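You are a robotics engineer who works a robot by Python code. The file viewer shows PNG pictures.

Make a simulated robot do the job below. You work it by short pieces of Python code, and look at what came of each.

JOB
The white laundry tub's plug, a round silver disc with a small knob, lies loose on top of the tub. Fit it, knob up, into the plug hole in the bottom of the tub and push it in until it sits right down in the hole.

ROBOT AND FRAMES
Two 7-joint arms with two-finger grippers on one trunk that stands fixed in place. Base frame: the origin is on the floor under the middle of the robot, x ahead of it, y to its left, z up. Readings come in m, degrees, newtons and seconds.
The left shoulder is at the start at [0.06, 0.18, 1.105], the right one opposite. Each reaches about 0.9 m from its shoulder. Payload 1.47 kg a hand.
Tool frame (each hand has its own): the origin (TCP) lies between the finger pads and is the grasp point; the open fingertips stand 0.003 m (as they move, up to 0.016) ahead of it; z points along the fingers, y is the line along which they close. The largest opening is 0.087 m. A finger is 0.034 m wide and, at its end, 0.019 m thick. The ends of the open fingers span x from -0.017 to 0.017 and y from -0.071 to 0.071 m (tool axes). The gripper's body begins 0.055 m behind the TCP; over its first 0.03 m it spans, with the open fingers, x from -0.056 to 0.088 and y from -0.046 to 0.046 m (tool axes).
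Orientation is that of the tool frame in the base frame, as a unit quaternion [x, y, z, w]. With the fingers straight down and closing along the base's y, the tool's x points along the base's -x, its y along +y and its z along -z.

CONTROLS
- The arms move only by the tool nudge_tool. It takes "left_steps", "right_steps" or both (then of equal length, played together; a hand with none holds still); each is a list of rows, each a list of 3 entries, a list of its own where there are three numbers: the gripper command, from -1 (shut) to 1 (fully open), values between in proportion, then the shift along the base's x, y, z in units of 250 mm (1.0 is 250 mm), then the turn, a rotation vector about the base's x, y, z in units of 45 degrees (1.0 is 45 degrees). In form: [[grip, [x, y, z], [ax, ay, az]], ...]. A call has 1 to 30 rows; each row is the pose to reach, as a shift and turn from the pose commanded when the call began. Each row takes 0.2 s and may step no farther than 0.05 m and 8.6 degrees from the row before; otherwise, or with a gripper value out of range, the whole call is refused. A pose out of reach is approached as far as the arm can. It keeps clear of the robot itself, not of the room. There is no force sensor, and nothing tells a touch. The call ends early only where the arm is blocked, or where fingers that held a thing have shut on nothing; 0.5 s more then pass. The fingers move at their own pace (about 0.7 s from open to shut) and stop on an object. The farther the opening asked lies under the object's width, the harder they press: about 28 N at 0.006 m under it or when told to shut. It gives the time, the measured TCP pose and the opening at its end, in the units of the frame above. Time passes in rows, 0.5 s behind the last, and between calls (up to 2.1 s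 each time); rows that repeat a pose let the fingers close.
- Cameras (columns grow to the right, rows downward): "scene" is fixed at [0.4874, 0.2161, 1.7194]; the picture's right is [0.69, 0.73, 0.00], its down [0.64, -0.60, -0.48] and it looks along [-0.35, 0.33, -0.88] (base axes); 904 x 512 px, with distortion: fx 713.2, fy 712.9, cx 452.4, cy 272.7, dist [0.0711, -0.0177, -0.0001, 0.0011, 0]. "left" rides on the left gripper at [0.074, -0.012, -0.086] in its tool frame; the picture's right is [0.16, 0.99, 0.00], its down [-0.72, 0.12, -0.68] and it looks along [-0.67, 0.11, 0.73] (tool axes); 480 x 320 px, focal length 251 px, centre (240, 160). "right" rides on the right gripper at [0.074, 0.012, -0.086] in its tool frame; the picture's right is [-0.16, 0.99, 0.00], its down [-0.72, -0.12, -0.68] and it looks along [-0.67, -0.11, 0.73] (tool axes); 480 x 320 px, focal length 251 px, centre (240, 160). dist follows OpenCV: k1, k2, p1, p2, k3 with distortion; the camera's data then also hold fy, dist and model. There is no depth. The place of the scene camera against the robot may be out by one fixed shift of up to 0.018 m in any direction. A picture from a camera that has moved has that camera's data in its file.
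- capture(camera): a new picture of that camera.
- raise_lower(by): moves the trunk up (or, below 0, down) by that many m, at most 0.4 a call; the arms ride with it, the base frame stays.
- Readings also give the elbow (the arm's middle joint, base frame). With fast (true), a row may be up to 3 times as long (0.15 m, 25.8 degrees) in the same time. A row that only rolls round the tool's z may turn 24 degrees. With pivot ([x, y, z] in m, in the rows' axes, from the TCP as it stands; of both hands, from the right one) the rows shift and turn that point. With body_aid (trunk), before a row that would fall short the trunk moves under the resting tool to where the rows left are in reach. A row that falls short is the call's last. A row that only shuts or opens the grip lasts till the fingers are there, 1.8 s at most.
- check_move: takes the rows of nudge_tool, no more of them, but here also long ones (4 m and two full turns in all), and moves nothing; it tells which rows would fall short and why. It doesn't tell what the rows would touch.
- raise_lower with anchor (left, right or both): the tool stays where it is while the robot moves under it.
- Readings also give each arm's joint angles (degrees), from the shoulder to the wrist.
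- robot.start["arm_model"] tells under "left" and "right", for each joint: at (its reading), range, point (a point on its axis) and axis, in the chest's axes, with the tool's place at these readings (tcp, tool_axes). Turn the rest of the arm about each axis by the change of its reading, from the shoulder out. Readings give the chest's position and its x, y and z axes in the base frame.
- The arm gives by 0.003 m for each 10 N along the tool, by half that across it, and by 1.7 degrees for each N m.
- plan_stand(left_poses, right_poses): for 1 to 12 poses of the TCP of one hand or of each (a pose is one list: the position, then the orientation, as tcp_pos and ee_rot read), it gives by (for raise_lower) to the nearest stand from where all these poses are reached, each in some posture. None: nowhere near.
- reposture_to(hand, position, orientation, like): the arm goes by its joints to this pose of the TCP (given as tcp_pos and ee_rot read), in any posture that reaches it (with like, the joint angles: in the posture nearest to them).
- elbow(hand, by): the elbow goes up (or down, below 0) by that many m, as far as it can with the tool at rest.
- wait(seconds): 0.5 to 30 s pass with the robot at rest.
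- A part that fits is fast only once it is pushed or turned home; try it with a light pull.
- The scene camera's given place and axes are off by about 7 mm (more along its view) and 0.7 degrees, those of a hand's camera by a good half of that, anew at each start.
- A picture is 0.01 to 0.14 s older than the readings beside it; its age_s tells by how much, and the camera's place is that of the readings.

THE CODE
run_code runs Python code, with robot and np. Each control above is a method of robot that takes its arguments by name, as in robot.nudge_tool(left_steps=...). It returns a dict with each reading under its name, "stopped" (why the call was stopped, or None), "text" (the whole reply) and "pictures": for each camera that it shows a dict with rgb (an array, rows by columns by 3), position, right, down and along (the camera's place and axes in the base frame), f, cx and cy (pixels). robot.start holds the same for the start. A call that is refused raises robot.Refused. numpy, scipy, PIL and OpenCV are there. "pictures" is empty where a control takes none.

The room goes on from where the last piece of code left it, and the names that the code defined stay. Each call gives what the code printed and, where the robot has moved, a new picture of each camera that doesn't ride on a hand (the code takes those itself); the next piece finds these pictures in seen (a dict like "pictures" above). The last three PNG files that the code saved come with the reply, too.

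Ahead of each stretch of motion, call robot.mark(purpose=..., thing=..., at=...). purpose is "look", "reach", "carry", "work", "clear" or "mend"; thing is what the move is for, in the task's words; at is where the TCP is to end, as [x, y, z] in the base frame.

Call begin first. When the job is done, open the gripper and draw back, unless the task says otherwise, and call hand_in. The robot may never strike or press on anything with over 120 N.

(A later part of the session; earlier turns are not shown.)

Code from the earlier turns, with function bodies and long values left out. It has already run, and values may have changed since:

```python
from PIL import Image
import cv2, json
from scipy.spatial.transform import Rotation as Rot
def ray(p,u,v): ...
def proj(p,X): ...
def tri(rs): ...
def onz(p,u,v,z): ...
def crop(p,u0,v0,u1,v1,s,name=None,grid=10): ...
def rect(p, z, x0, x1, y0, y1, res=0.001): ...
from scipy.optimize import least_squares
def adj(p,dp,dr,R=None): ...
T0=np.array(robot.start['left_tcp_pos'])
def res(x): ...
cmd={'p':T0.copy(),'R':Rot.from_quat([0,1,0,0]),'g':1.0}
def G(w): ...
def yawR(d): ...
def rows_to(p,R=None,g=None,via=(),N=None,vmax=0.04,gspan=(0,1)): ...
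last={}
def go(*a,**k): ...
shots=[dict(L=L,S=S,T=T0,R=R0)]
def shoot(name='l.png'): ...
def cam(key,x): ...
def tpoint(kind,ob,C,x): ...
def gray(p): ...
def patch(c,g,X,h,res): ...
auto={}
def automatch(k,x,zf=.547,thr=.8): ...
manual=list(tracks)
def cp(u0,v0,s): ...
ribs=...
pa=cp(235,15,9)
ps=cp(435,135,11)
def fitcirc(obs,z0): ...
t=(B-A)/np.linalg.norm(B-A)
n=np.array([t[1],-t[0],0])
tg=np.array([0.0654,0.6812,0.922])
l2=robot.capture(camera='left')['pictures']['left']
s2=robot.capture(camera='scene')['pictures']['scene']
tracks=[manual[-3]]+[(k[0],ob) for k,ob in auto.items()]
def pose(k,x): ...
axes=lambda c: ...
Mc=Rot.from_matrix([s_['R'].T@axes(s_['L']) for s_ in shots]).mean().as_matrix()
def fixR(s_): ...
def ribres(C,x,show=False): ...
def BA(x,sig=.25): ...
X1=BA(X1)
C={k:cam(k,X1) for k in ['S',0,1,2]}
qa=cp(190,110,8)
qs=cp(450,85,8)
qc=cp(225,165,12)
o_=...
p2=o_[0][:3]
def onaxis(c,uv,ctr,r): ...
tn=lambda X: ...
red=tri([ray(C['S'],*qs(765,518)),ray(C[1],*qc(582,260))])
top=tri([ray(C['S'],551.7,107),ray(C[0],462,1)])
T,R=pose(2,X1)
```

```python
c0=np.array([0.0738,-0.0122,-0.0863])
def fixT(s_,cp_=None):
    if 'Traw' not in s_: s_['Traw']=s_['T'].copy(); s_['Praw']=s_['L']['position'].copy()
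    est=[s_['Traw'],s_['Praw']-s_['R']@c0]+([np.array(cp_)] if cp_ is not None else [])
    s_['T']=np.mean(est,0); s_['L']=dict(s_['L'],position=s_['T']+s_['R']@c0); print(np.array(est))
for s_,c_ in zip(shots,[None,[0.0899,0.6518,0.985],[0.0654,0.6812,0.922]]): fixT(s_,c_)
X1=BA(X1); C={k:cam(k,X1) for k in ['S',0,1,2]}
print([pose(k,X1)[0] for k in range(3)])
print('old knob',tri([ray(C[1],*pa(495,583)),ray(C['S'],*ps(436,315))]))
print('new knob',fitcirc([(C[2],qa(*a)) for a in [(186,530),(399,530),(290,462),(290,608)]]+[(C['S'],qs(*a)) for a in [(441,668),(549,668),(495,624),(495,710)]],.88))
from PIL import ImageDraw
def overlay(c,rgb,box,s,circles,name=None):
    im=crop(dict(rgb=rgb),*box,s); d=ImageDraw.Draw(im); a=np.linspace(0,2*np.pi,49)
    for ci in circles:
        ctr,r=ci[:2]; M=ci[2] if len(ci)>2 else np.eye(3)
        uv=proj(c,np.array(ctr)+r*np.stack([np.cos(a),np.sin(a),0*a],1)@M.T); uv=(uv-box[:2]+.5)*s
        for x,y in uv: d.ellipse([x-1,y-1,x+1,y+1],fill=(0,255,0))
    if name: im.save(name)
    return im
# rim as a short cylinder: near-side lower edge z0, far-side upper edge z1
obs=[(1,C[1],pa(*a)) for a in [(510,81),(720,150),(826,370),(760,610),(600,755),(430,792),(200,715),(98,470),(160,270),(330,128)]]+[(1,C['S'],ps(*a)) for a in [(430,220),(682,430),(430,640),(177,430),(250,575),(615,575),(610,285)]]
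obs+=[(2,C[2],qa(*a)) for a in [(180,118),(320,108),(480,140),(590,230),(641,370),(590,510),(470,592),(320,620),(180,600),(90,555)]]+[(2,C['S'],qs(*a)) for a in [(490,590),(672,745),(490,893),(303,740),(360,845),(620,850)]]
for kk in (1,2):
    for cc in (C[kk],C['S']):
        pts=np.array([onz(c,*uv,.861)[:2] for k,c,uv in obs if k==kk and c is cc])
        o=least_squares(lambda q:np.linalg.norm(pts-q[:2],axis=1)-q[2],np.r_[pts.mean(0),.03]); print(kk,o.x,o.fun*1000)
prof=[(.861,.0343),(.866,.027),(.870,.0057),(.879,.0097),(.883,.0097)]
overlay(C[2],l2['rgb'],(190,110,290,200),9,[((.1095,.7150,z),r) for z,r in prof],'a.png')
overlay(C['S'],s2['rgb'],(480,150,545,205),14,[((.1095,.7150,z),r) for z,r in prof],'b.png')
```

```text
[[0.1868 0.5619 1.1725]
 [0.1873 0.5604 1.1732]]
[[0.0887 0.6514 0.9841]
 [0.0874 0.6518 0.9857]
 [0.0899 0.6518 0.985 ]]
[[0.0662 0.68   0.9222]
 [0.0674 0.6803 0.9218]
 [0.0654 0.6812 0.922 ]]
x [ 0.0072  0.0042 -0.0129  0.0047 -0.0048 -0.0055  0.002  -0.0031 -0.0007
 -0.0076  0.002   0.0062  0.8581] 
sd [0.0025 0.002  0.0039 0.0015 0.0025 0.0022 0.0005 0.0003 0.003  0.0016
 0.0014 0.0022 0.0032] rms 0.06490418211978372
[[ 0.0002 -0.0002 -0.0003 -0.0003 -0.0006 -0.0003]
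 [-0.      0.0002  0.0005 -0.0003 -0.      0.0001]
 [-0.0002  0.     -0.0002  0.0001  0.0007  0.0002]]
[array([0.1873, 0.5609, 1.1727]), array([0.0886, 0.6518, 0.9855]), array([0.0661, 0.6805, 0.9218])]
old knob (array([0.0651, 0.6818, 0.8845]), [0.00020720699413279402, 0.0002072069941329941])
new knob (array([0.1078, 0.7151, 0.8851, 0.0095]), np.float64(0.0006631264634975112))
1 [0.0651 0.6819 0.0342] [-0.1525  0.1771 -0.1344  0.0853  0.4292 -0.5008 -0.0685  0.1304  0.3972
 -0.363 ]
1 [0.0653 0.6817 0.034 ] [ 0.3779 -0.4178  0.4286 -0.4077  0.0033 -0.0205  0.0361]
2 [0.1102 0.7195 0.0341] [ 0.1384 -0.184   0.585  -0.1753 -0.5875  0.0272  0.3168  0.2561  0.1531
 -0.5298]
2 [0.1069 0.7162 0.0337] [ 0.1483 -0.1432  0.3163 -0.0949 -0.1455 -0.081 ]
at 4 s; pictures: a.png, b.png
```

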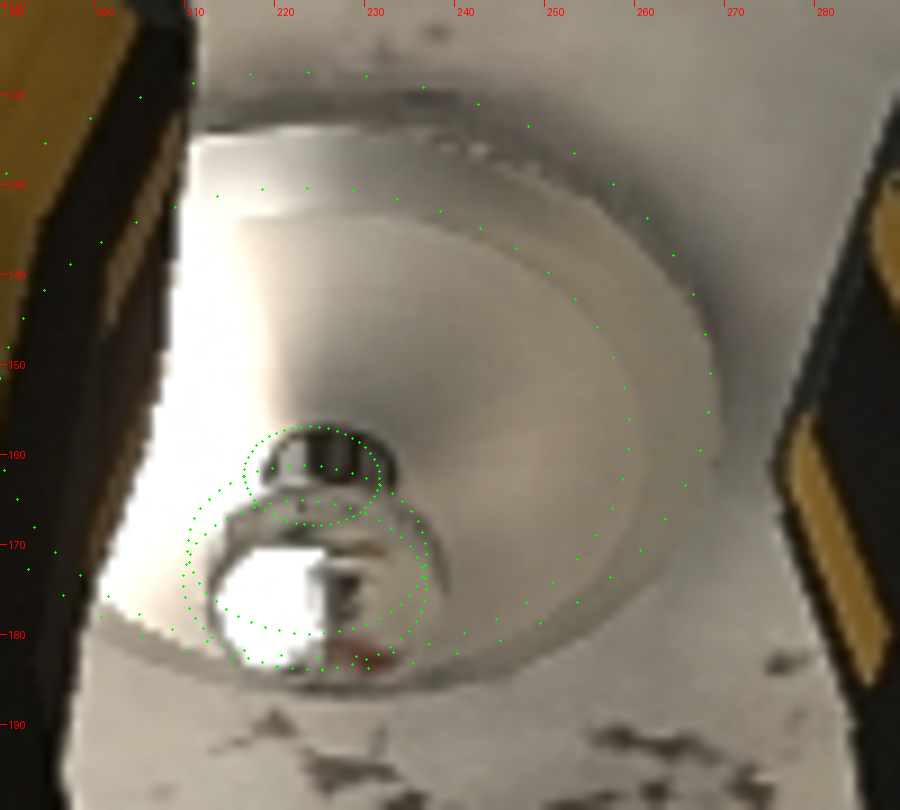

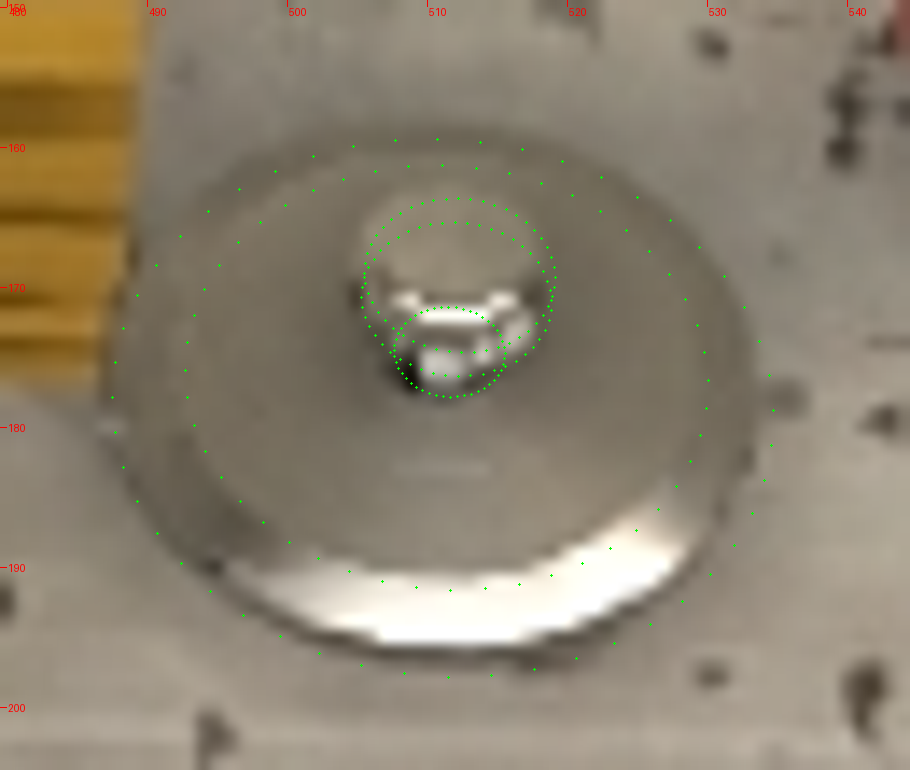

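```python
def rect2(c,rgb,ctr,h=.07,res=.00025):
    a=np.arange(-h,h,res); U,V=np.meshgrid(a,a); pts=np.array(ctr)+U.ravel()[:,None]*t+V.ravel()[:,None]*n
    uv=proj(c,pts).astype(np.float32).reshape(U.shape+(2,)); im=cv2.remap(rgb,uv[...,0],uv[...,1],cv2.INTER_CUBIC)
    st=int(round(.01/res)); im[::st,::st]=(255,0,0); im[1::st,::st]=(255,0,0); im[::st,1::st]=(255,0,0); im[len(a)//2,::4]=(0,255,0); im[::4,len(a)//2]=(0,255,0); return im
l3=robot.capture(camera='left')['pictures']['left']; s3=robot.capture(camera='scene')['pictures']['scene']
print([p['age_s'] for p in (shots[2]['L'],l2,l3,shots[2]['S'],s2,s3)],l3['position'])
ctr=[.1078,.7155,X1[12]]
Image.fromarray(np.vstack([np.hstack([rect2(C['S'],s2['rgb'],ctr),rect2(C[2],l2['rgb'],ctr),rect2(C[1],shots[1]['L']['rgb'],ctr)]),np.hstack([rect2(C['S'],s3['rgb'],ctr),rect2(C[2],l3['rgb'],ctr),rect2(C[2],shots[2]['L']['rgb'],ctr)])])).save('a.png')
```

```text
[0.099, 0.099, 0.099, 0.11, 0.11, 0.11] [0.0238 0.6197 1.0082]
at 4 s; pictures: a.png
```

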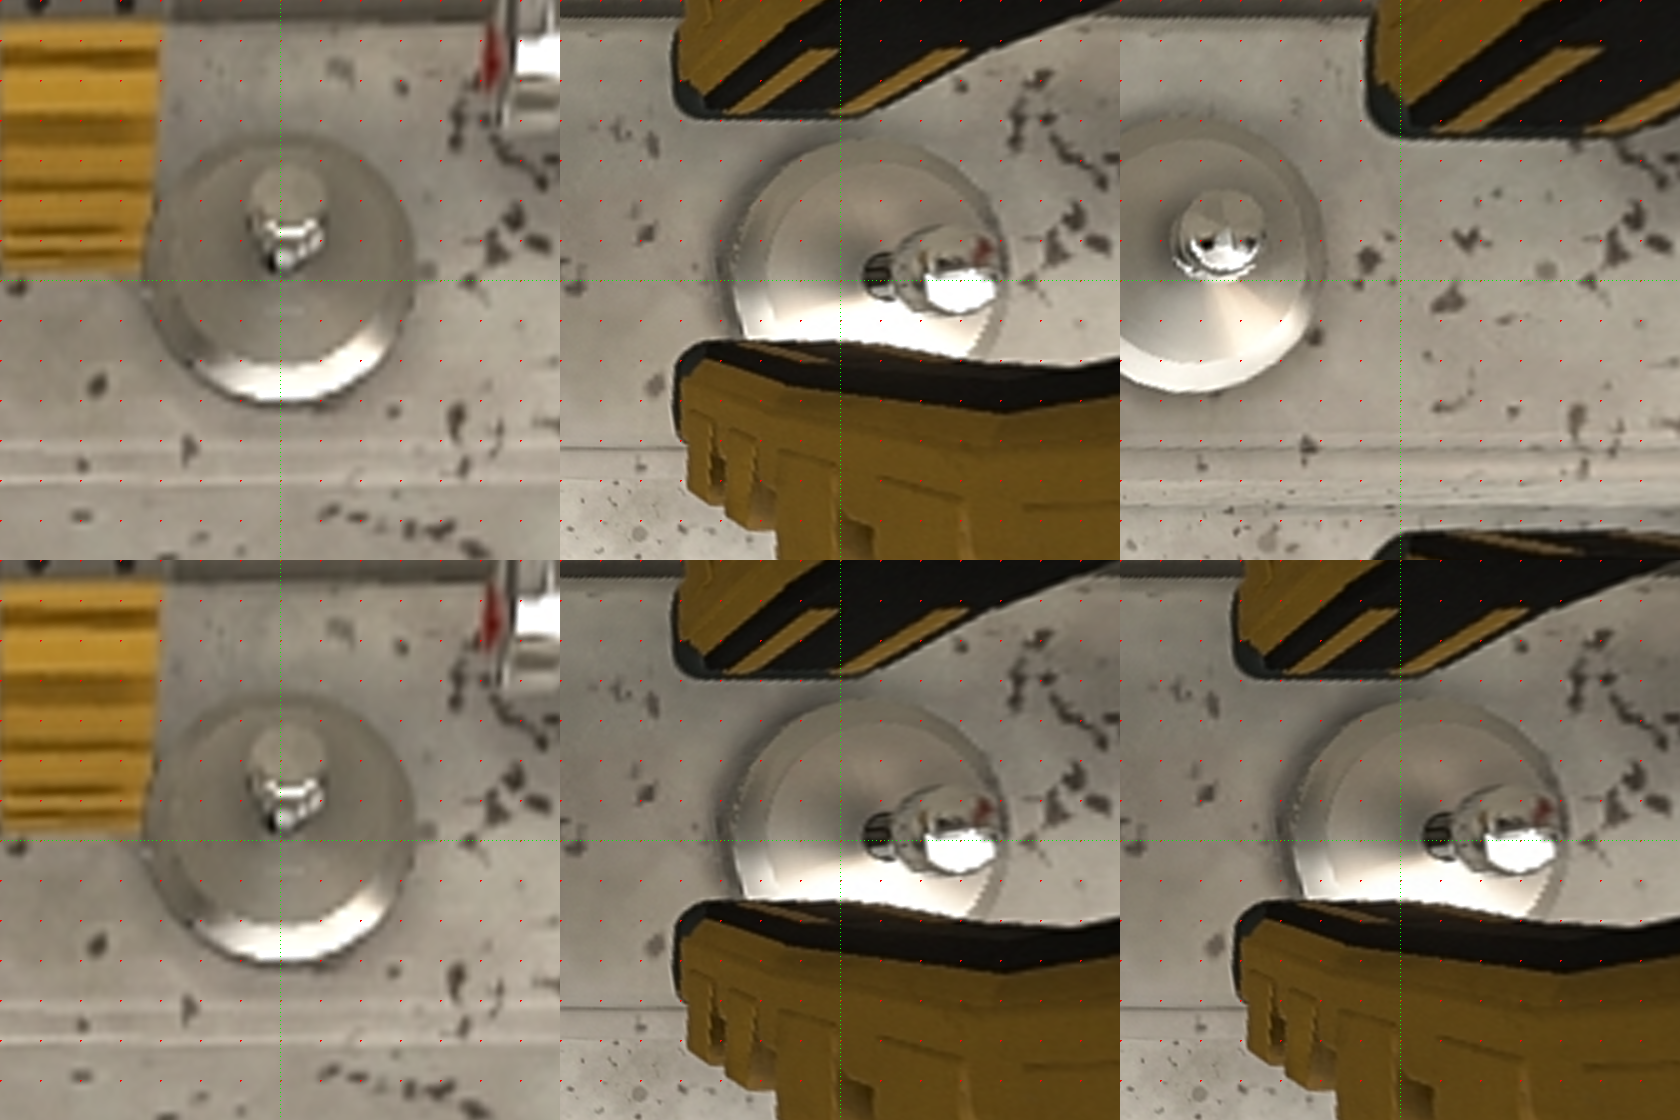

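```python
r=robot.wait(seconds=0.5); last.update(r); print(r['text'])
l,s=shoot(); fixR(shots[3]); fixT(shots[3],cmd['p'])
Image.fromarray(np.hstack([rect2(C['S'],s['rgb'],ctr),rect2(C[2],l['rgb'],ctr)])).save('a.png')
```

```text
time_s: 4.4
left_tcp_pos: [0.0663, 0.68, 0.9224]
left_ee_rot: [-0.384, 0.923, -0.002, 0.0]
left_opening: 0.036
left_joint angles: [72.7, 21.8, -20.9, 101.4, 12.8, 38.8, -54.3]
left_elbow: [0.0966, 0.4424, 1.3535]
right_tcp_pos: [0.4608, 0.0588, 1.1137]
right_ee_rot: [-0.001, 1.0, 0.0, 0.0]
right_opening: 0.0866
right_joint angles: [-32.2, 30.4, 5.3, 99.9, -20.7, 63.9, 48.5]
right_elbow: [0.2413, -0.168, 1.4232]
trunk travel left (down, up): [-0.105, 0.125]
chest position: [0.0288, 0.0005, 1.1042]
chest axes: [[1.0, 0.0, 0.0], [0.0, 1.0, 0.0], [0.0, 0.0, 1.0]]
shot 3
[[0.0663 0.68   0.9224]
 [0.0674 0.6802 0.922 ]
 [0.0654 0.6812 0.922 ]]
at 4 s; pictures: scene, l.png, a.png
```

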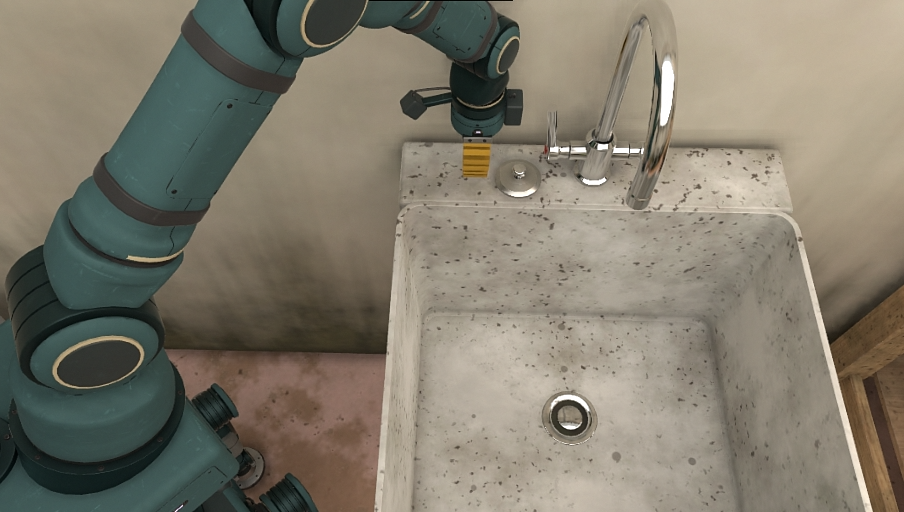

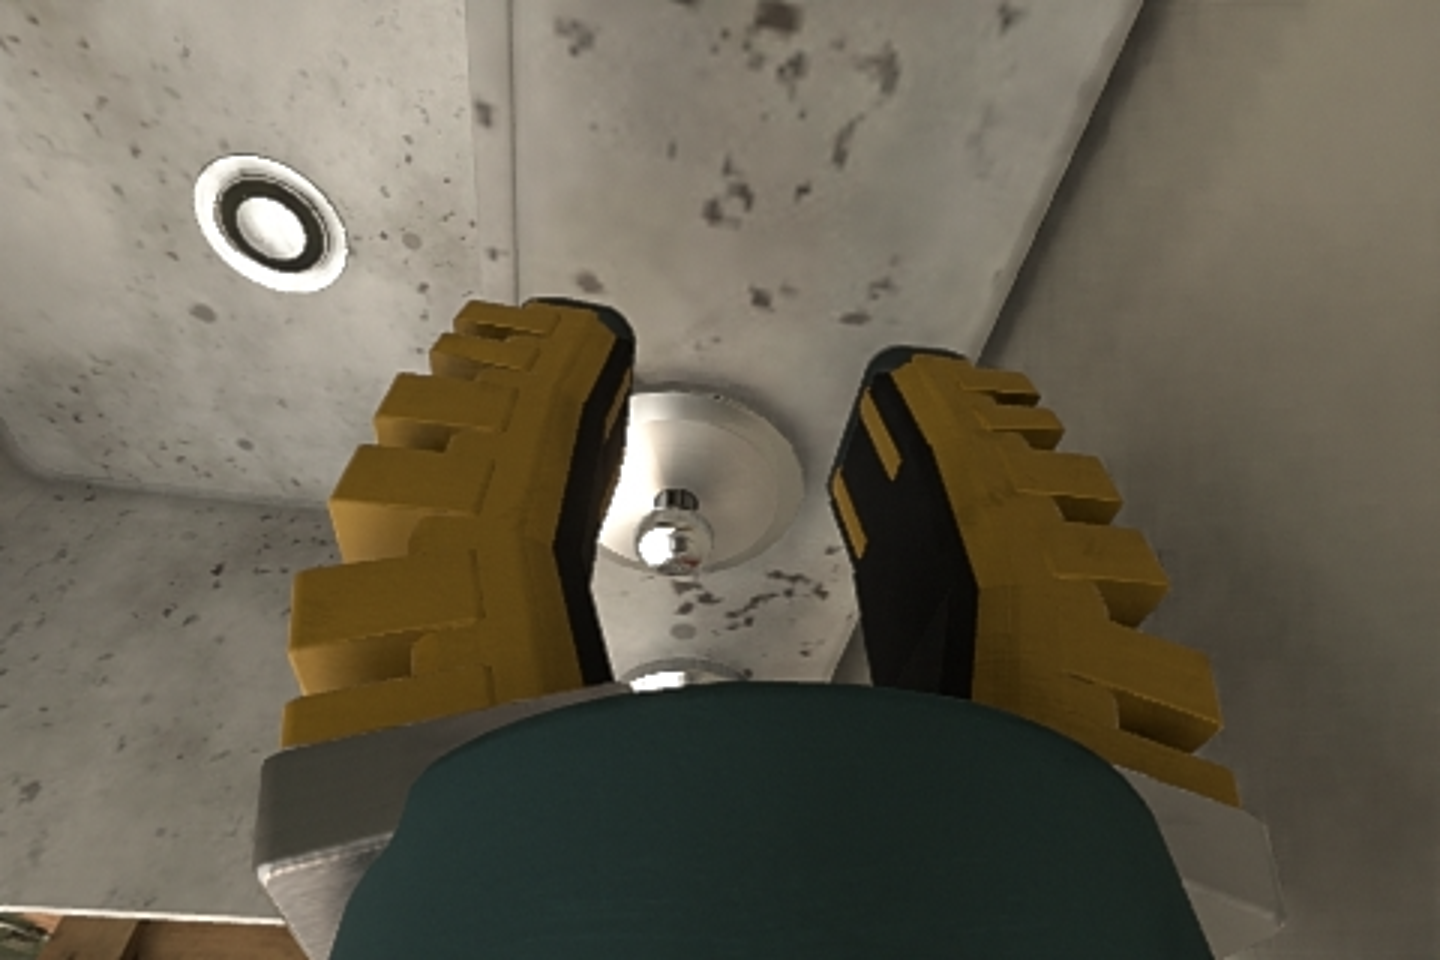

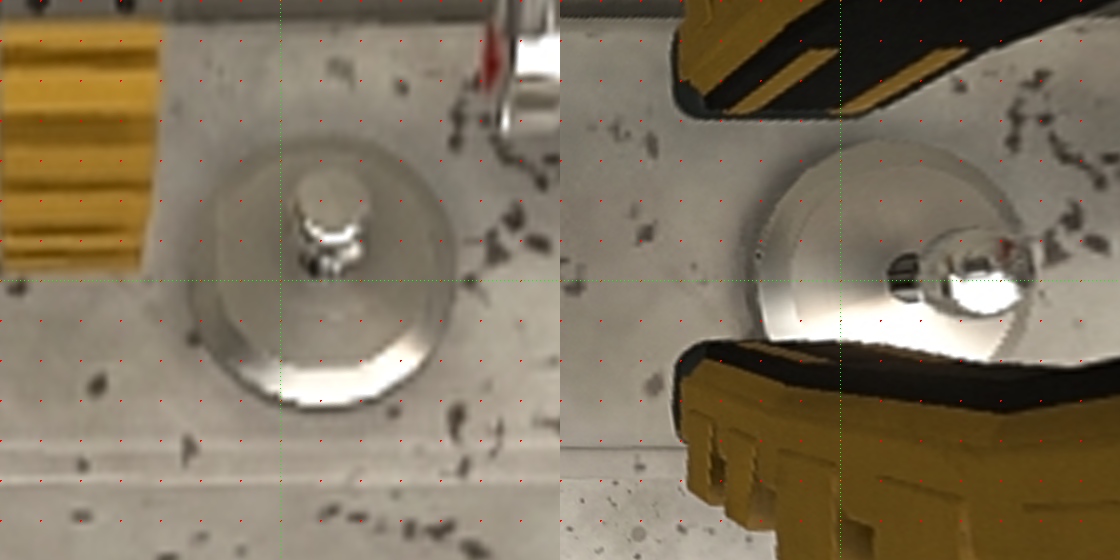

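```python
automatch(3,X1,.545); tracks=[manual[-3]]+[(k[0],ob) for k,ob in auto.items()]
X1=BA(X1); C={k:cam(k,X1) for k in ['S',0,1,2,3]}
crop(l,190,110,290,210,9,'a.png'); crop(s,485,150,550,205,14,'b.png'); crop(l,180,90,310,190,9,'c.png')
```

```text
shot 3 matches 46
x [ 0.0072  0.0043 -0.0132  0.0047 -0.0047 -0.0053  0.002  -0.0031 -0.0007
 -0.0077  0.002   0.0061  0.8583] 
sd [0.0024 0.0019 0.0038 0.0015 0.0025 0.0021 0.0005 0.0003 0.003  0.0016
 0.0014 0.0022 0.0031] rms 0.06372232274115262
[[ 0.0002 -0.0002 -0.0003 -0.0003 -0.0007 -0.0003]
 [-0.      0.0002  0.0006 -0.0003 -0.0002  0.0001]
 [-0.0002 -0.     -0.0001  0.      0.0005  0.0002]
 [-0.      0.0001 -0.0001  0.0001  0.0005  0.    ]]
at 4 s; pictures: a.png, b.png, c.png
```

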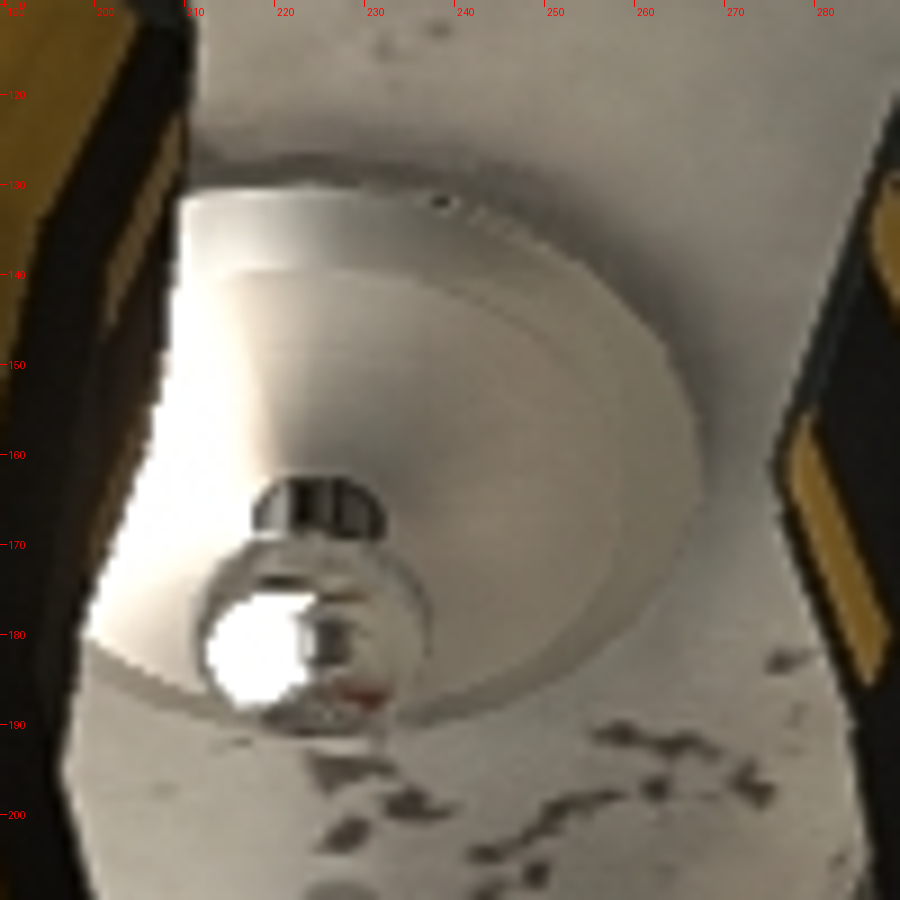

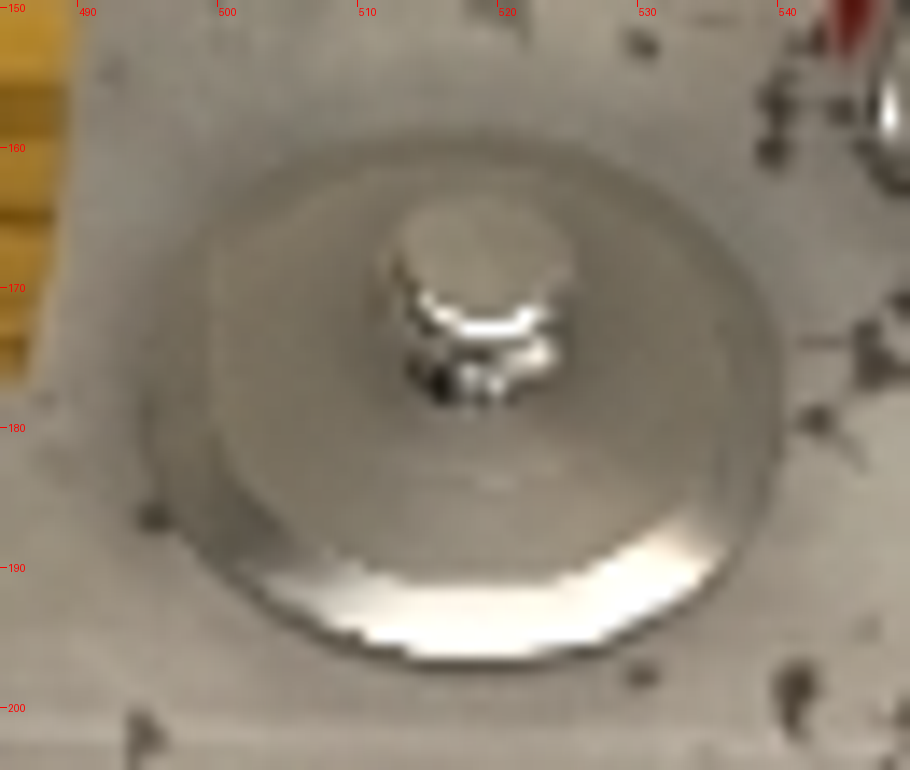

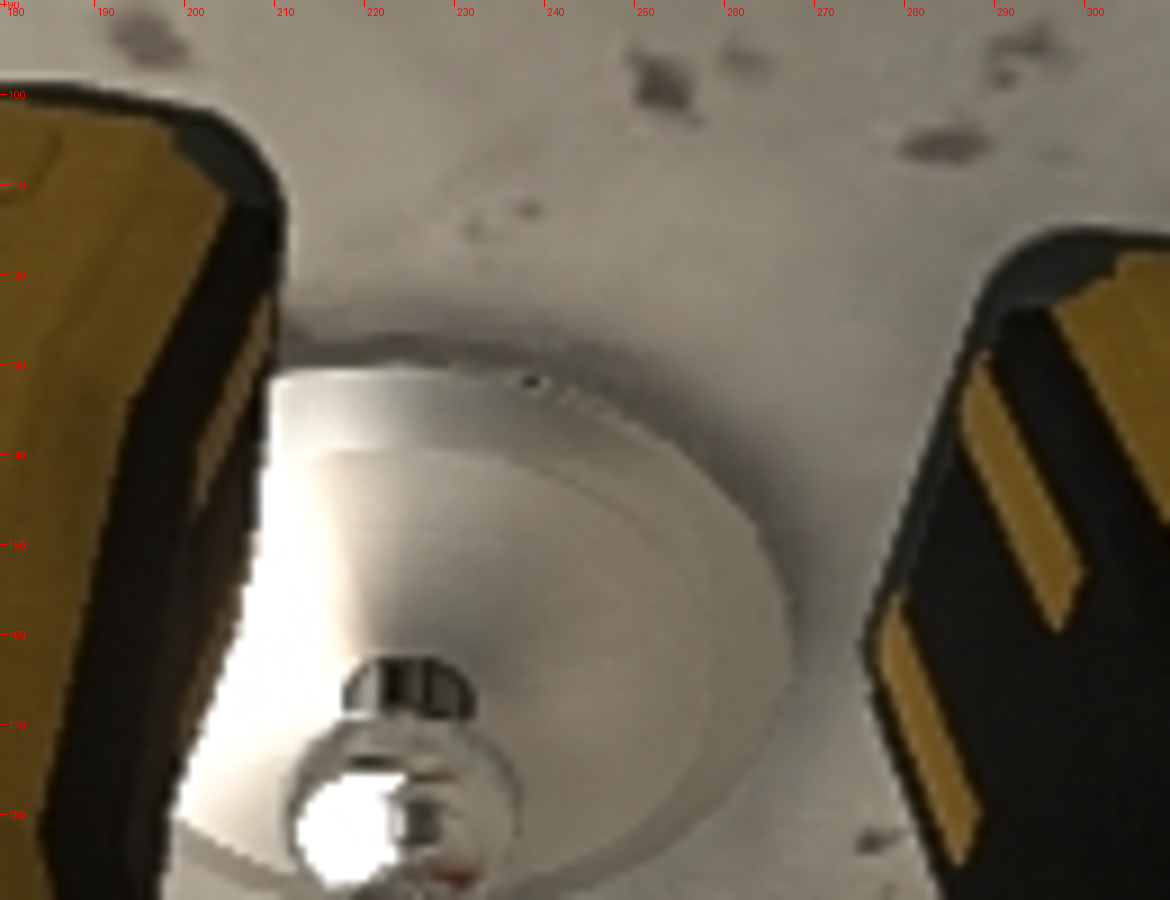

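```python
ra=cp(190,110,9); rs_=cp(485,150,14); rc=cp(180,90,9)
o_=fitcirc([(C[3],ra(*a)) for a in [(185,196),(310,183),(500,220),(620,305),(704,470),(650,600),(540,685),(400,728),(200,716),(85,665)]]+[(C['S'],rs_(*a)) for a in [(460,128),(783,400),(470,668),(139,400),(230,585),(700,585),(700,220)]],.86); print('outer',o_)
p2=o_[0][:3]
print('inner',fitcirc([(C[3],ra(*a)) for a in [(310,267),(230,273),(500,310),(620,490),(560,610),(140,670)]]+[(C['S'],rs_(*a)) for a in [(470,586),(350,562),(620,550),(212,400)]],.866))
print('knob top ring',fitcirc([(C[3],ra(*a)) for a in [(198,650),(431,650),(315,737)]]+[(C['S'],rs_(*a)) for a in [(385,262),(572,262),(478,187)]],.88))
print('stem base',onaxis(C[3],ra(320,476),p2,.0057),'knob low',onaxis(C[3],ra(318,534),p2,.0095),onaxis(C[3],ra(318,534),p2,.008))
red=tri([ray(C['S'],*qs(765,518)),ray(C[1],*qc(582,260))])[0]; top=tri([ray(C['S'],551.7,107),ray(C[0],462,1)])[0]; print('red',tn(red),'top',tn(top))
A=onz(C['S'],403,142.5,X1[12]); print('ledge back',tn(A),'wall',tn(onz(C['S'],385,354,0)))
T,R=pose(3,X1); print('tcp',tn(T))
def intool(k,uv,ax,val,x=None):
    x=X1 if x is None else x
    T,R=pose(k,x); o,d=ray(cam(k,x),*uv); o=R.T@(o-T); d=R.T@d; return o+d*(val-o[ax])/d[ax]
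for nm,uv in [('stripe near tip',(975,380)),('stripe far tip',(890,620)),('stripe near back',(1072,603)),('stripe far back',(970,838)),('edge near',(990,285)),('edge far',(864,640))]: print(nm,intool(3,rc(*uv),1,.018))
def mirror(k,a,b):
    T,R=pose(k,X1); rs=[]
    for uv,m in ((a,np.array([1,1,1])),(b,np.array([1,-1,1]))):
        o,d=ray(cam(k,X1),*uv); rs.append((m*(R.T@(o-T)),m*(R.T@d)))
    return tri(rs)
print('yellow corner',mirror(3,rc(228,203),rc(1053,308)),'tip',mirror(3,rc(245,135),rc(1020,250)))
```

```text
outer (array([0.1152, 0.7223, 0.8619, 0.0339]), np.float64(0.0009618763693560184))
inner (array([0.1151, 0.7218, 0.8651, 0.0268]), np.float64(0.0009369876307677126))
knob top ring (array([0.1147, 0.7226, 0.8831, 0.0096]), np.float64(0.00011305797346096089))
stem base [0.1114 0.718  0.8665] knob low [0.1088 0.7152 0.8775] [0.1098 0.7164 0.876 ]
red [ 0.0349 -0.0155  0.9085] top [ 0.0321 -0.013   0.9967]
ledge back [-0.1706 -0.0619  0.8583] wall [-0.2636 -0.0688  0.    ]
tcp [-0.0641 -0.0048  0.922 ]
stripe near tip [0.0104 0.018  0.0076]
stripe far tip [-0.0067  0.018   0.0077]
stripe near back [ 0.0143  0.018  -0.0139]
stripe far back [-0.0015  0.018  -0.0136]
edge near [0.0146 0.018  0.0102]
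edge far [-0.0112  0.018   0.0109]
yellow corner (array([ 0.0151, -0.0208,  0.008 ]), [1.546162140397518e-05, 1.5461621403963045e-05]) tip (array([ 0.0142, -0.0206,  0.0152]), [0.0003406931306951249, 0.00034069313069511737])
at 4 s; pictures: none, as the robot has not moved
```

```python
p2=np.array([0.115,0.7224,0.880])
def leanR(yaw,lean): return yawR(yaw)*Rot.from_euler('y',-lean,degrees=True)
print(leanR(45,30).as_matrix()[:,2])
def boxpts(x0,x1,y0,y1,z0,z1,s=.003):
    g=np.meshgrid(*[np.linspace(a,b,int((b-a)/s)+2) for a,b in((x0,x1),(y0,y1),(z0,z1))]); return np.stack([a.ravel() for a in g],1)
def cyl(r,z0,z1):
    a,z=np.meshgrid(np.linspace(0,6.28,60),np.linspace(z0,z1,25)); return np.stack([r*np.cos(a).ravel(),r*np.sin(a).ravel(),z.ravel()],1)
H=np.vstack([boxpts(-.018,.018,.01,.046,-.07,.015),boxpts(-.018,.018,-.046,-.01,-.07,.015),cyl(.034,-.12,-.055),cyl(.038,-.17,-.12),cyl(.05,-.23,-.16),boxpts(-.058,-.03,-.016,.016,-.1,-.058),boxpts(.03,.09,-.028,.006,-.105,-.07)])
def seg(X,a,b):
    s=np.clip((X-a)@(b-a)/((b-a)@(b-a)),0,1); return np.linalg.norm(X-a-s[:,None]*(b-a),axis=1)
def clear(T,R,Hh=None):
    X=T+(H if Hh is None else Hh)@R.as_matrix().T
    lev=seg(X,red+.007*t,top).min()-.006
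    a=(X-red)@t; rr=np.linalg.norm(X-red-a[:,None]*t,axis=1); hub=np.hypot(np.maximum(-a,0),np.maximum(rr-.013,0)).min()
    col=seg(X,red+.073*t-[0,0,.05],red+.073*t+[0,0,.3]).min()-.02
    return np.array([lev,hub,col,((X-p2)@n).min()+.066])*1000
for yaw in (45,60,75,90,105):
    for lean in (20,25,30,35):
        R=leanR(yaw,lean); cx={20:-.006,25:-.002,30:.001,35:.0035}[lean]; T=p2-R.apply([cx,0,.0075]); print(yaw,lean,clear(T,R).round(0),tn(T+R.apply([.0145,0,.0155])))
am=robot.start['arm_model']['left']; chest=np.array([0.0288,0.0005,1.1042])
def FK(q):
    M=np.eye(3);o=np.zeros(3);pts=[]
    for i in range(7):
        p=np.array(am['point'][i]);a=np.array(am['axis'][i]); pts.append(chest+M@p+o)
        Q=Rot.from_rotvec(a*np.radians(q[i]-am['at'][i])).as_matrix(); o=o+M@(p-Q@p); M=M@Q
    return chest+M@np.array(am['tcp'])+o,M@np.array(am['tool_axes']).T,np.array(pts)
def IK(q,T,R):
    def f(z):
        a,b,_=FK(z); return np.r_[(a-T)*1000,(Rot.from_matrix(b)*R.inv()).as_rotvec(degrees=True)*3,(z-q)*.02]
    return least_squares(f,q).x
q0=np.array(last['left_joint angles']); print(FK(q0)[0])
hole=tpoint(*tracks[0],C,X1); print('hole',hole)
def track(q,Ta,Ra,Tb,Rb,k=8):
    for s in np.linspace(0,1,k+1)[1:]: q=IK(q,Ta+(Tb-Ta)*s,Rot.from_rotvec((Rb*Ra.inv()).as_rotvec()*s)*Ra)
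    return q
Rg=leanR(60,32); Tg=p2-Rg.apply([.002,0,.0075]); qg=track(q0,cmd['p'],cmd['R'],Tg,Rg); print('grasp',Tg,qg,FK(qg)[2][[3,5]])
def longrow(T,R): return [0,list((T-cmd['p'])/.25),list((R*cmd['R'].inv()).as_rotvec(degrees=True)/45)]
for yaw in (60,80,100):
    R=leanR(yaw,32); Th=hole+[0,0,.025]; q=track(qg,Tg,Rg,Th,R,14); print(yaw,q,FK(q)[2][[3,5]].ravel(),robot.check_move(left_steps=[longrow(Tg,Rg),longrow(Th,R)])['text'])
for uv in [(398,225),(379,500),(800,235),(868,500),(600,209)]:
    X=onz(C['S'],*uv,X1[12])-hole; print('rim',X@t,X@n)
X=onz(C[0],42,88,X1[12])-hole; print('front corner',X@t,X@n)
```

```text
[ 0.3536  0.3536 -0.866 ]
45 20 [ 4. 26. 62. 16.] [-0.0165  0.0001  0.8655]
45 25 [ 7. 22. 65. 16.] [-0.0116  0.0001  0.8658]
45 30 [11. 19. 68. 16.] [-0.0077  0.      0.8663]
45 35 [16. 16. 66. 16.] [-0.0044  0.      0.8671]
60 20 [ 6. 29. 62. 18.] [-0.0159  0.0043  0.8655]
60 25 [ 9. 25. 65. 17.] [-0.0112  0.003   0.8658]
60 30 [13. 22. 68. 16.] [-0.0074  0.002   0.8663]
60 35 [19. 19. 66. 16.] [-0.0043  0.0012  0.8671]
75 20 [ 6. 26. 59. 19.] [-0.0143  0.0083  0.8655]
75 25 [ 9. 22. 62. 17.] [-0.01    0.0058  0.8658]
75 30 [13. 20. 61. 16.] [-0.0066  0.0039  0.8663]
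75 35 [18. 17. 59. 15.] [-0.0038  0.0022  0.8671]
90 20 [ 3. 21. 56. 24.] [-0.0116  0.0117  0.8655]
90 25 [ 6. 18. 52. 21.] [-0.0081  0.0082  0.8658]
90 30 [10. 16. 50. 19.] [-0.0054  0.0055  0.8663]
90 35 [16. 13. 48. 18.] [-0.0031  0.0031  0.8671]
105 20 [ 3. 15. 47. 31.] [-0.0082  0.0143  0.8655]
105 25 [ 5. 12. 43. 28.] [-0.0057  0.01    0.8658]
105 30 [ 8. 10. 42. 26.] [-0.0038  0.0067  0.8663]
105 35 [12.  8. 40. 24.] [-0.0022  0.0038  0.8671]
[0.065  0.6813 0.9209]
hole [0.3724 0.6158 0.5471]
grasp [0.1139 0.7204 0.8874] [124.9937  30.6801  45.069  111.8161  47.5167  -4.1187 -85.561 ] [[-0.039   0.4577  1.3218]
 [ 0.0629  0.6322  1.0506]]
60 [ 89.82    85.9268  45.2285  84.0202  26.8192 -42.4051 -77.8769] [0.0866 0.5228 0.9786 0.3214 0.5276 0.7353] every row is in reach
80 [ 85.9186  87.5065  46.3613  81.4859  33.3205 -54.3695 -64.7598] [0.1119 0.5168 0.9706 0.3547 0.5155 0.7353] every row is in reach
100 [ 81.3684  89.0858  47.5095  75.8739  42.5402 -63.5013 -53.4172] [0.1409 0.508  0.9637 0.3901 0.5155 0.7353] every row is in reach
rim -0.27670027093942623 -0.1720753185333539
rim -0.2745398507995475 0.2017657947949321
rim 0.27875773864187603 -0.17154391950642237
rim 0.27930730630354395 0.1813361337172379
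rim 0.008797161165046 -0.20752689430798402
front corner -0.2693525832317275 0.2557875856438564
at 4 s; pictures: scene
```

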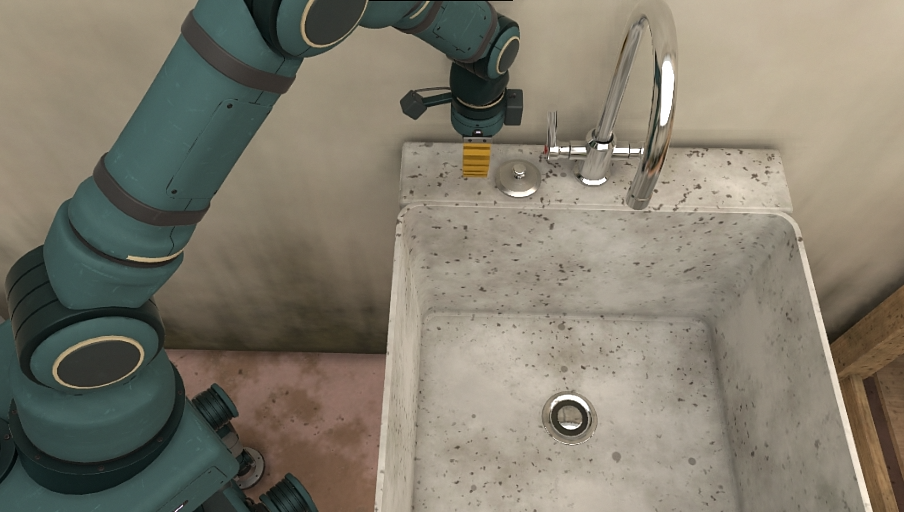

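```python
def IK(q,T,R,W=np.array([1,1,1,1,1,1,1.]),we=0):
    e0=FK(q)[2][3]
    def f(z):
        a,b,p=FK(z); return np.r_[(a-T)*1000,(Rot.from_matrix(b)*R.inv()).as_rotvec(degrees=True)*3,(z-q)*.02*W,(p[3]-e0)*we]
    return least_squares(f,q).x
def track(q,Ta,Ra,Tb,Rb,k=8,**kw):
    for s in np.linspace(0,1,k+1)[1:]: q=IK(q,Ta+(Tb-Ta)*s,Rot.from_rotvec((Rb*Ra.inv()).as_rotvec()*s)*Ra,**kw)
    return q
for W in ([1,1,1,1,1,1,1.],[2,2,2,2,1,1,1.],[3,3,2,2,1,1,.3]):
    W=np.array(W)
    q=track(np.array(am['at']),T0,yawR(0),shots[1]['T'],yawR(45),W=W); print(W,q.round(0),'real 66 11 -23 107 5 43 -46')
    print(track(np.array([66.2, 11.4, -22.7, 106.7, 5.4, 42.9, -45.9]),shots[1]['T'],yawR(45),shots[2]['T'],yawR(45),W=W).round(0),q0)
    Rg=leanR(45,33); Tg=p2-Rg.apply([.002,0,.0075]); qg=track(q0,cmd['p'],cmd['R'],Tg,Rg,W=W); print(' grasp',qg.round(0),FK(qg)[2][3],tn(FK(qg)[2][3]))
    for yaw in (0,15):
        R=leanR(yaw,33); Tm=hole-.05*t+[0,0,.3]; q=track(qg,Tg,Rg,Tm,R,W=W); print('  mid',q.round(0)); q=track(q,Tm,R,hole+[0,0,.025],R,W=W); e=FK(q)[2][3]; print('  hole',yaw,q.round(0),(e-hole)@t,(e-hole)@n,e[2])
```

```text
[1. 1. 1. 1. 1. 1. 1.] [ 68.  11. -21. 107.   4.  43. -45.] real 66 11 -23 107 5 43 -46
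[ 73.  21. -20. 102.  12.  38. -54.] [ 72.7  21.8 -20.9 101.4  12.8  38.8 -54.3]
 grasp [ 114.   28.   27.  109.   72.   14. -120.] [-0.0063  0.462   1.3284] [-0.2694  0.0995  1.3284]
  mid [  88.   33.   27.  114.   56.   12. -128.]
  hole 0 [  81.   77.   21.   73.   51.   11. -135.] -0.23326627976043765 -0.11293402898621405 1.0294256690141164
  mid [ 110.   45.   58.  118.   68.  -14. -137.]
  hole 15 [  94.   84.   43.   78.   52.   -9. -143.] -0.2833344262786921 -0.15737962024717467 0.9908486153524312
[2. 2. 2. 2. 1. 1. 1.] [ 67.  11. -21. 107.   5.  43. -45.] real 66 11 -23 107 5 43 -46
[ 71.  22. -23. 102.  14.  39. -55.] [ 72.7  21.8 -20.9 101.4  12.8  38.8 -54.3]
 grasp [  83.   26.  -12.  109.   88.   29. -127.] [0.0745 0.4659 1.3324] [-0.2093  0.1537  1.3324]
  mid [  67.   30.   -0.  114.   78.   23. -144.]
  hole 0 [  68.   74.   -1.   73.   85.   24. -152.] -0.1981887331920122 -0.056349123443358164 1.0476972455506142
  mid [  66.   29.    0.  118.  109.   19. -160.]
  hole 15 [  66.   73.   -2.   78.  117.   22. -169.] -0.19330822073981352 -0.04778133192305673 1.0557587843993361
[3.  3.  2.  2.  1.  1.  0.3] [ 63.  12. -27. 107.   7.  43. -47.] real 66 11 -23 107 5 43 -46
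[ 69.  22. -25. 102.  15.  39. -56.] [ 72.7  21.8 -20.9 101.4  12.8  38.8 -54.3]
 grasp [  78.   26.  -18.  109.   90.   31. -127.] [0.0876 0.4663 1.3306] [-0.1998  0.1626  1.3306]
  mid [  67.   30.    0.  114.   78.   23. -144.]
  hole 0 [  68.   74.   -1.   73.   85.   25. -152.] -0.19785958335792495 -0.055630375702294545 1.0477882125848827
  mid [  67.   29.    2.  118.  110.   18. -161.]
  hole 15 [  67.   73.   -0.   78.  117.   22. -170.] -0.19480534857322343 -0.05125700300583962 1.0553082297895673
at 4 s; pictures: none, as the robot has not moved
```

```python
Rg=leanR(45,33); Tg=p2-Rg.apply([.002,0,.0075]); tg=Tg-Rg.apply([0,0,.03])
rows,_=rows_to(tg,Rg,N=8)
cl=[clear(cmd['p']+np.array(r_[1])*.25,Rot.from_rotvec(np.array(r_[2])*45,degrees=True)*cmd['R']) for r_ in rows]; print(np.round(cl))
assert np.min(cl)>9
robot.mark(purpose='reach',thing='plug',at=[float(v) for v in tg])
r=go(tg,Rg,N=8)
l,s=shoot(); fixR(shots[-1]); fixT(shots[-1],cmd['p'])
```

```text
[[32. 72. 94. 11.]
 [32. 73. 93. 11.]
 [30. 64. 91. 12.]
 [29. 55. 90. 13.]
 [28. 46. 90. 15.]
 [28. 38. 90. 16.]
 [28. 33. 86. 16.]
 [28. 30. 84. 16.]]
stopped: None | cmd [0.1017 0.7091 0.9125] {'time_s': 6.2, 'left_tcp_pos': [0.1023, 0.7085, 0.9127], 'left_ee_rot': [-0.369, 0.885, 0.11, 0.261], 'left_opening': 0.036, 'left_joint angles': [111.7, 22.2, 21.3, 111.3, 72.8, 18.9, -119.0], 'left_elbow': [0.0088, 0.4443, 1.3537], "left joints allow a turn about the tool's z of": [70.0, -290.0], 'chest position': [0.0285, 0.0005, 1.1037]}
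shot 4
[[0.1023 0.7085 0.9127]
 [0.1017 0.7099 0.9129]
 [0.1017 0.7091 0.9125]]
at 6 s; pictures: scene, l.png
```

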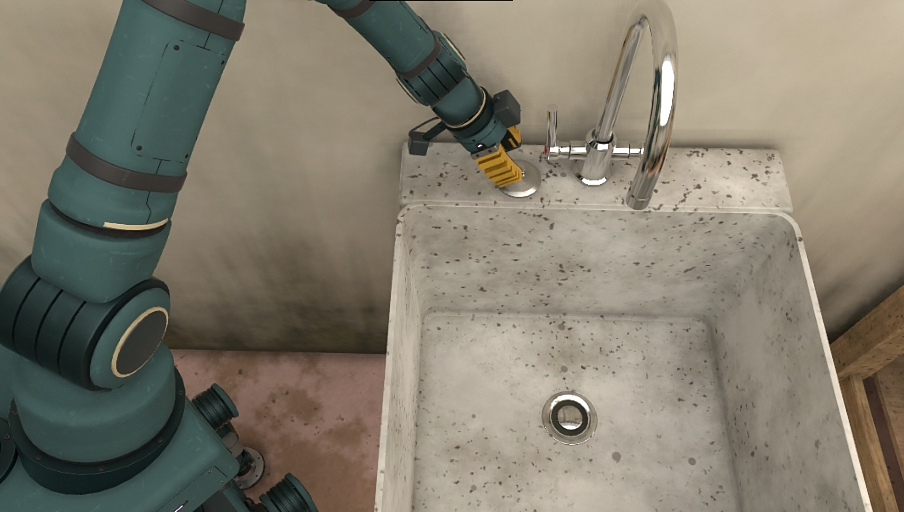

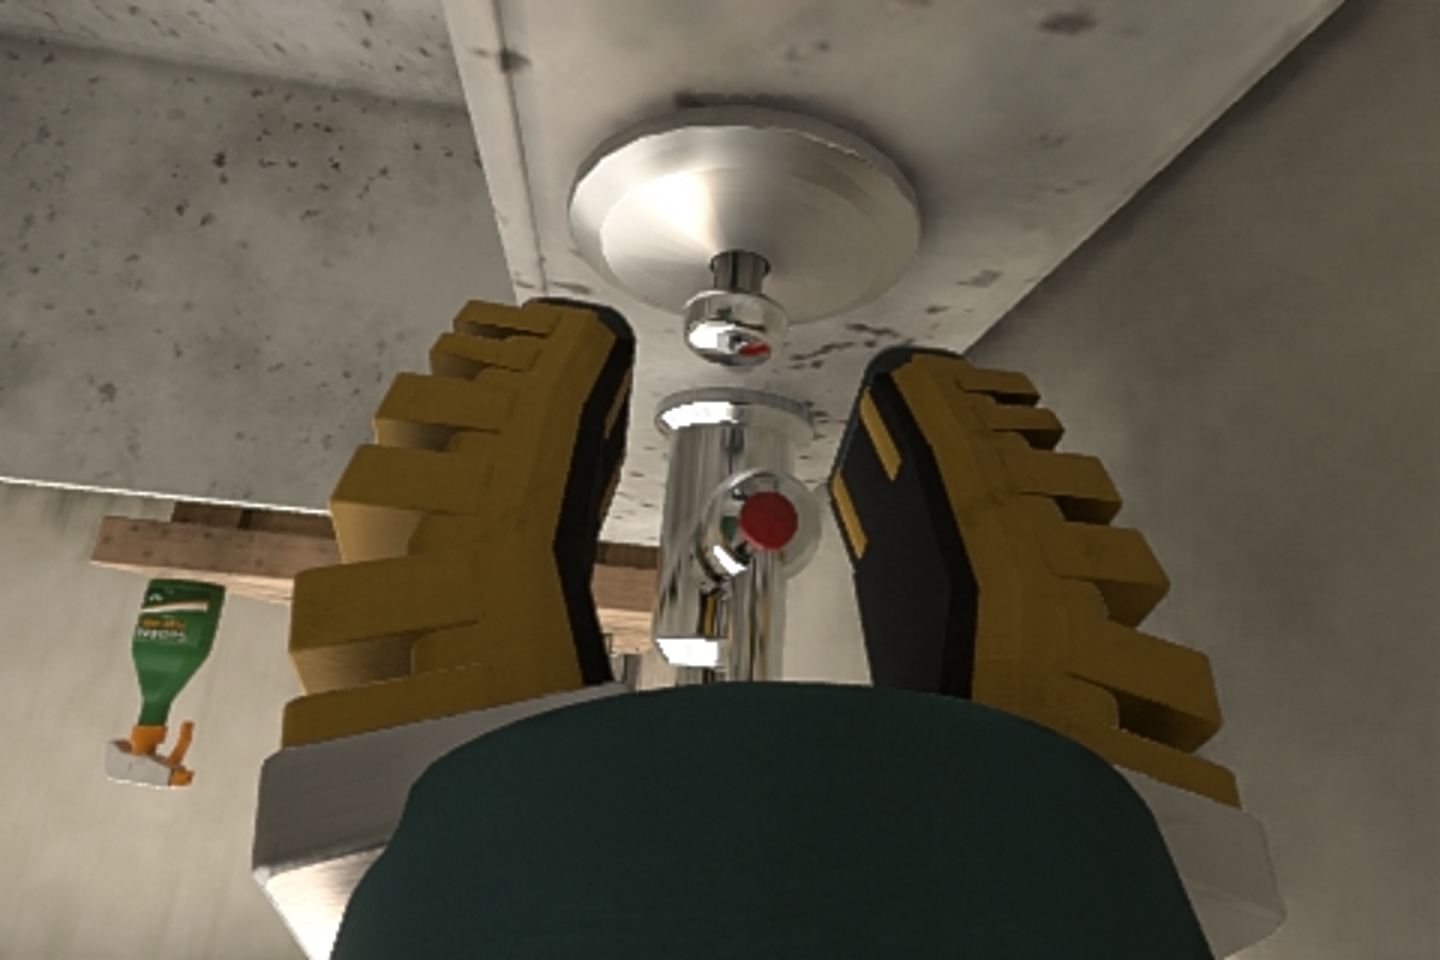

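```python
extra=[('x',{'S':qs(765,518),1:qc(582,260),4:(255.8,172.9)}),('l',{'S':(478.8,192.4),3:(195.3,93.7),4:(228,33.3)})][:1]
extra+=[('x',{'S':(494.5,201.8),1:(224.8,90.3),4:(169.5,19.5)})][:0]
tracks=[manual[-3]]+extra+[(k[0],ob) for k,ob in auto.items()]
X1=BA(X1); automatch(4,X1,.546,.8)
tracks=[manual[-3]]+extra+[(k[0],ob) for k,ob in auto.items()]
X1=BA(X1); C={k:cam(k,X1) for k in ['S',*range(len(shots))]}
for kind,ob in tracks:
    if 4 in ob: X=tpoint(kind,ob,C,X1); print(kind,np.round(ob[4]),(proj(C[4],X)[0]-ob[4]).round(1),end=';')
print()
kn=fitcirc([(C[3],ra(*a)) for a in [(198,650),(431,650),(315,737)]]+[(C['S'],rs_(*a)) for a in [(385,262),(572,262),(478,187)]],.88)[0]; print(kn,pose(4,X1)[0])
prof=[(0,.0335),(.003,.034),(.007,.027),(.009,.0057),(.018,.0097),(.024,.0097)]
overlay(C[4],l['rgb'],(180,25,320,135),10,[((kn[0],kn[1],X1[12]+z),r) for z,r in prof],'a.png')
```

```text
x [ 0.0071  0.0045 -0.0124  0.0048 -0.0047 -0.0053  0.002  -0.0031 -0.0018
 -0.0077  0.002   0.0061  0.8595] 
sd [0.0024 0.0019 0.0036 0.0015 0.0024 0.0021 0.0005 0.0003 0.0023 0.0016
 0.0014 0.0021 0.0022] rms 0.06361565238128608
[[ 0.0002 -0.0002 -0.0003 -0.0003 -0.0007 -0.0003]
 [ 0.      0.0002  0.0006 -0.0003 -0.0002  0.0001]
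 [-0.0001 -0.     -0.      0.      0.0005  0.0002]
 [ 0.      0.0001 -0.      0.0001  0.0005  0.    ]
 [-0.0001  0.     -0.0002 -0.      0.      0.    ]]
shot 4 matches 6
x [ 0.0084  0.0043 -0.0081  0.0047 -0.0046 -0.0043  0.002  -0.0031 -0.0052
 -0.0074  0.0025  0.0054  0.8622] 
sd [0.0024 0.0019 0.0031 0.0015 0.0023 0.0019 0.0005 0.0002 0.0018 0.0015
 0.0014 0.0018 0.0018] rms 0.06591873394096959
[[ 0.0004 -0.0002 -0.0002 -0.0001 -0.0012 -0.    ]
 [ 0.0001  0.0003  0.0003  0.     -0.0003  0.0005]
 [-0.0001  0.0001 -0.0005  0.0003  0.0005  0.0006]
 [ 0.0001  0.0002 -0.0004  0.0004  0.0004  0.0004]
 [-0.0005 -0.0004  0.001  -0.0012  0.0006 -0.0021]]
x [256. 173.] [ 0.1 -0.1];f [141.  17.] [-0.  -0.1];f [120.  20.] [-0.1 -0.1];f [101.  15.] [-0.2 -0.2];f [92. 16.] [0. 0.];l [286. 109.] [0.1 0.2];l [311. 102.] [-0.1  0.1];
[0.1147 0.7228 0.887  0.0096] [0.1016 0.7086 0.9135]
at 6 s; pictures: a.png
```

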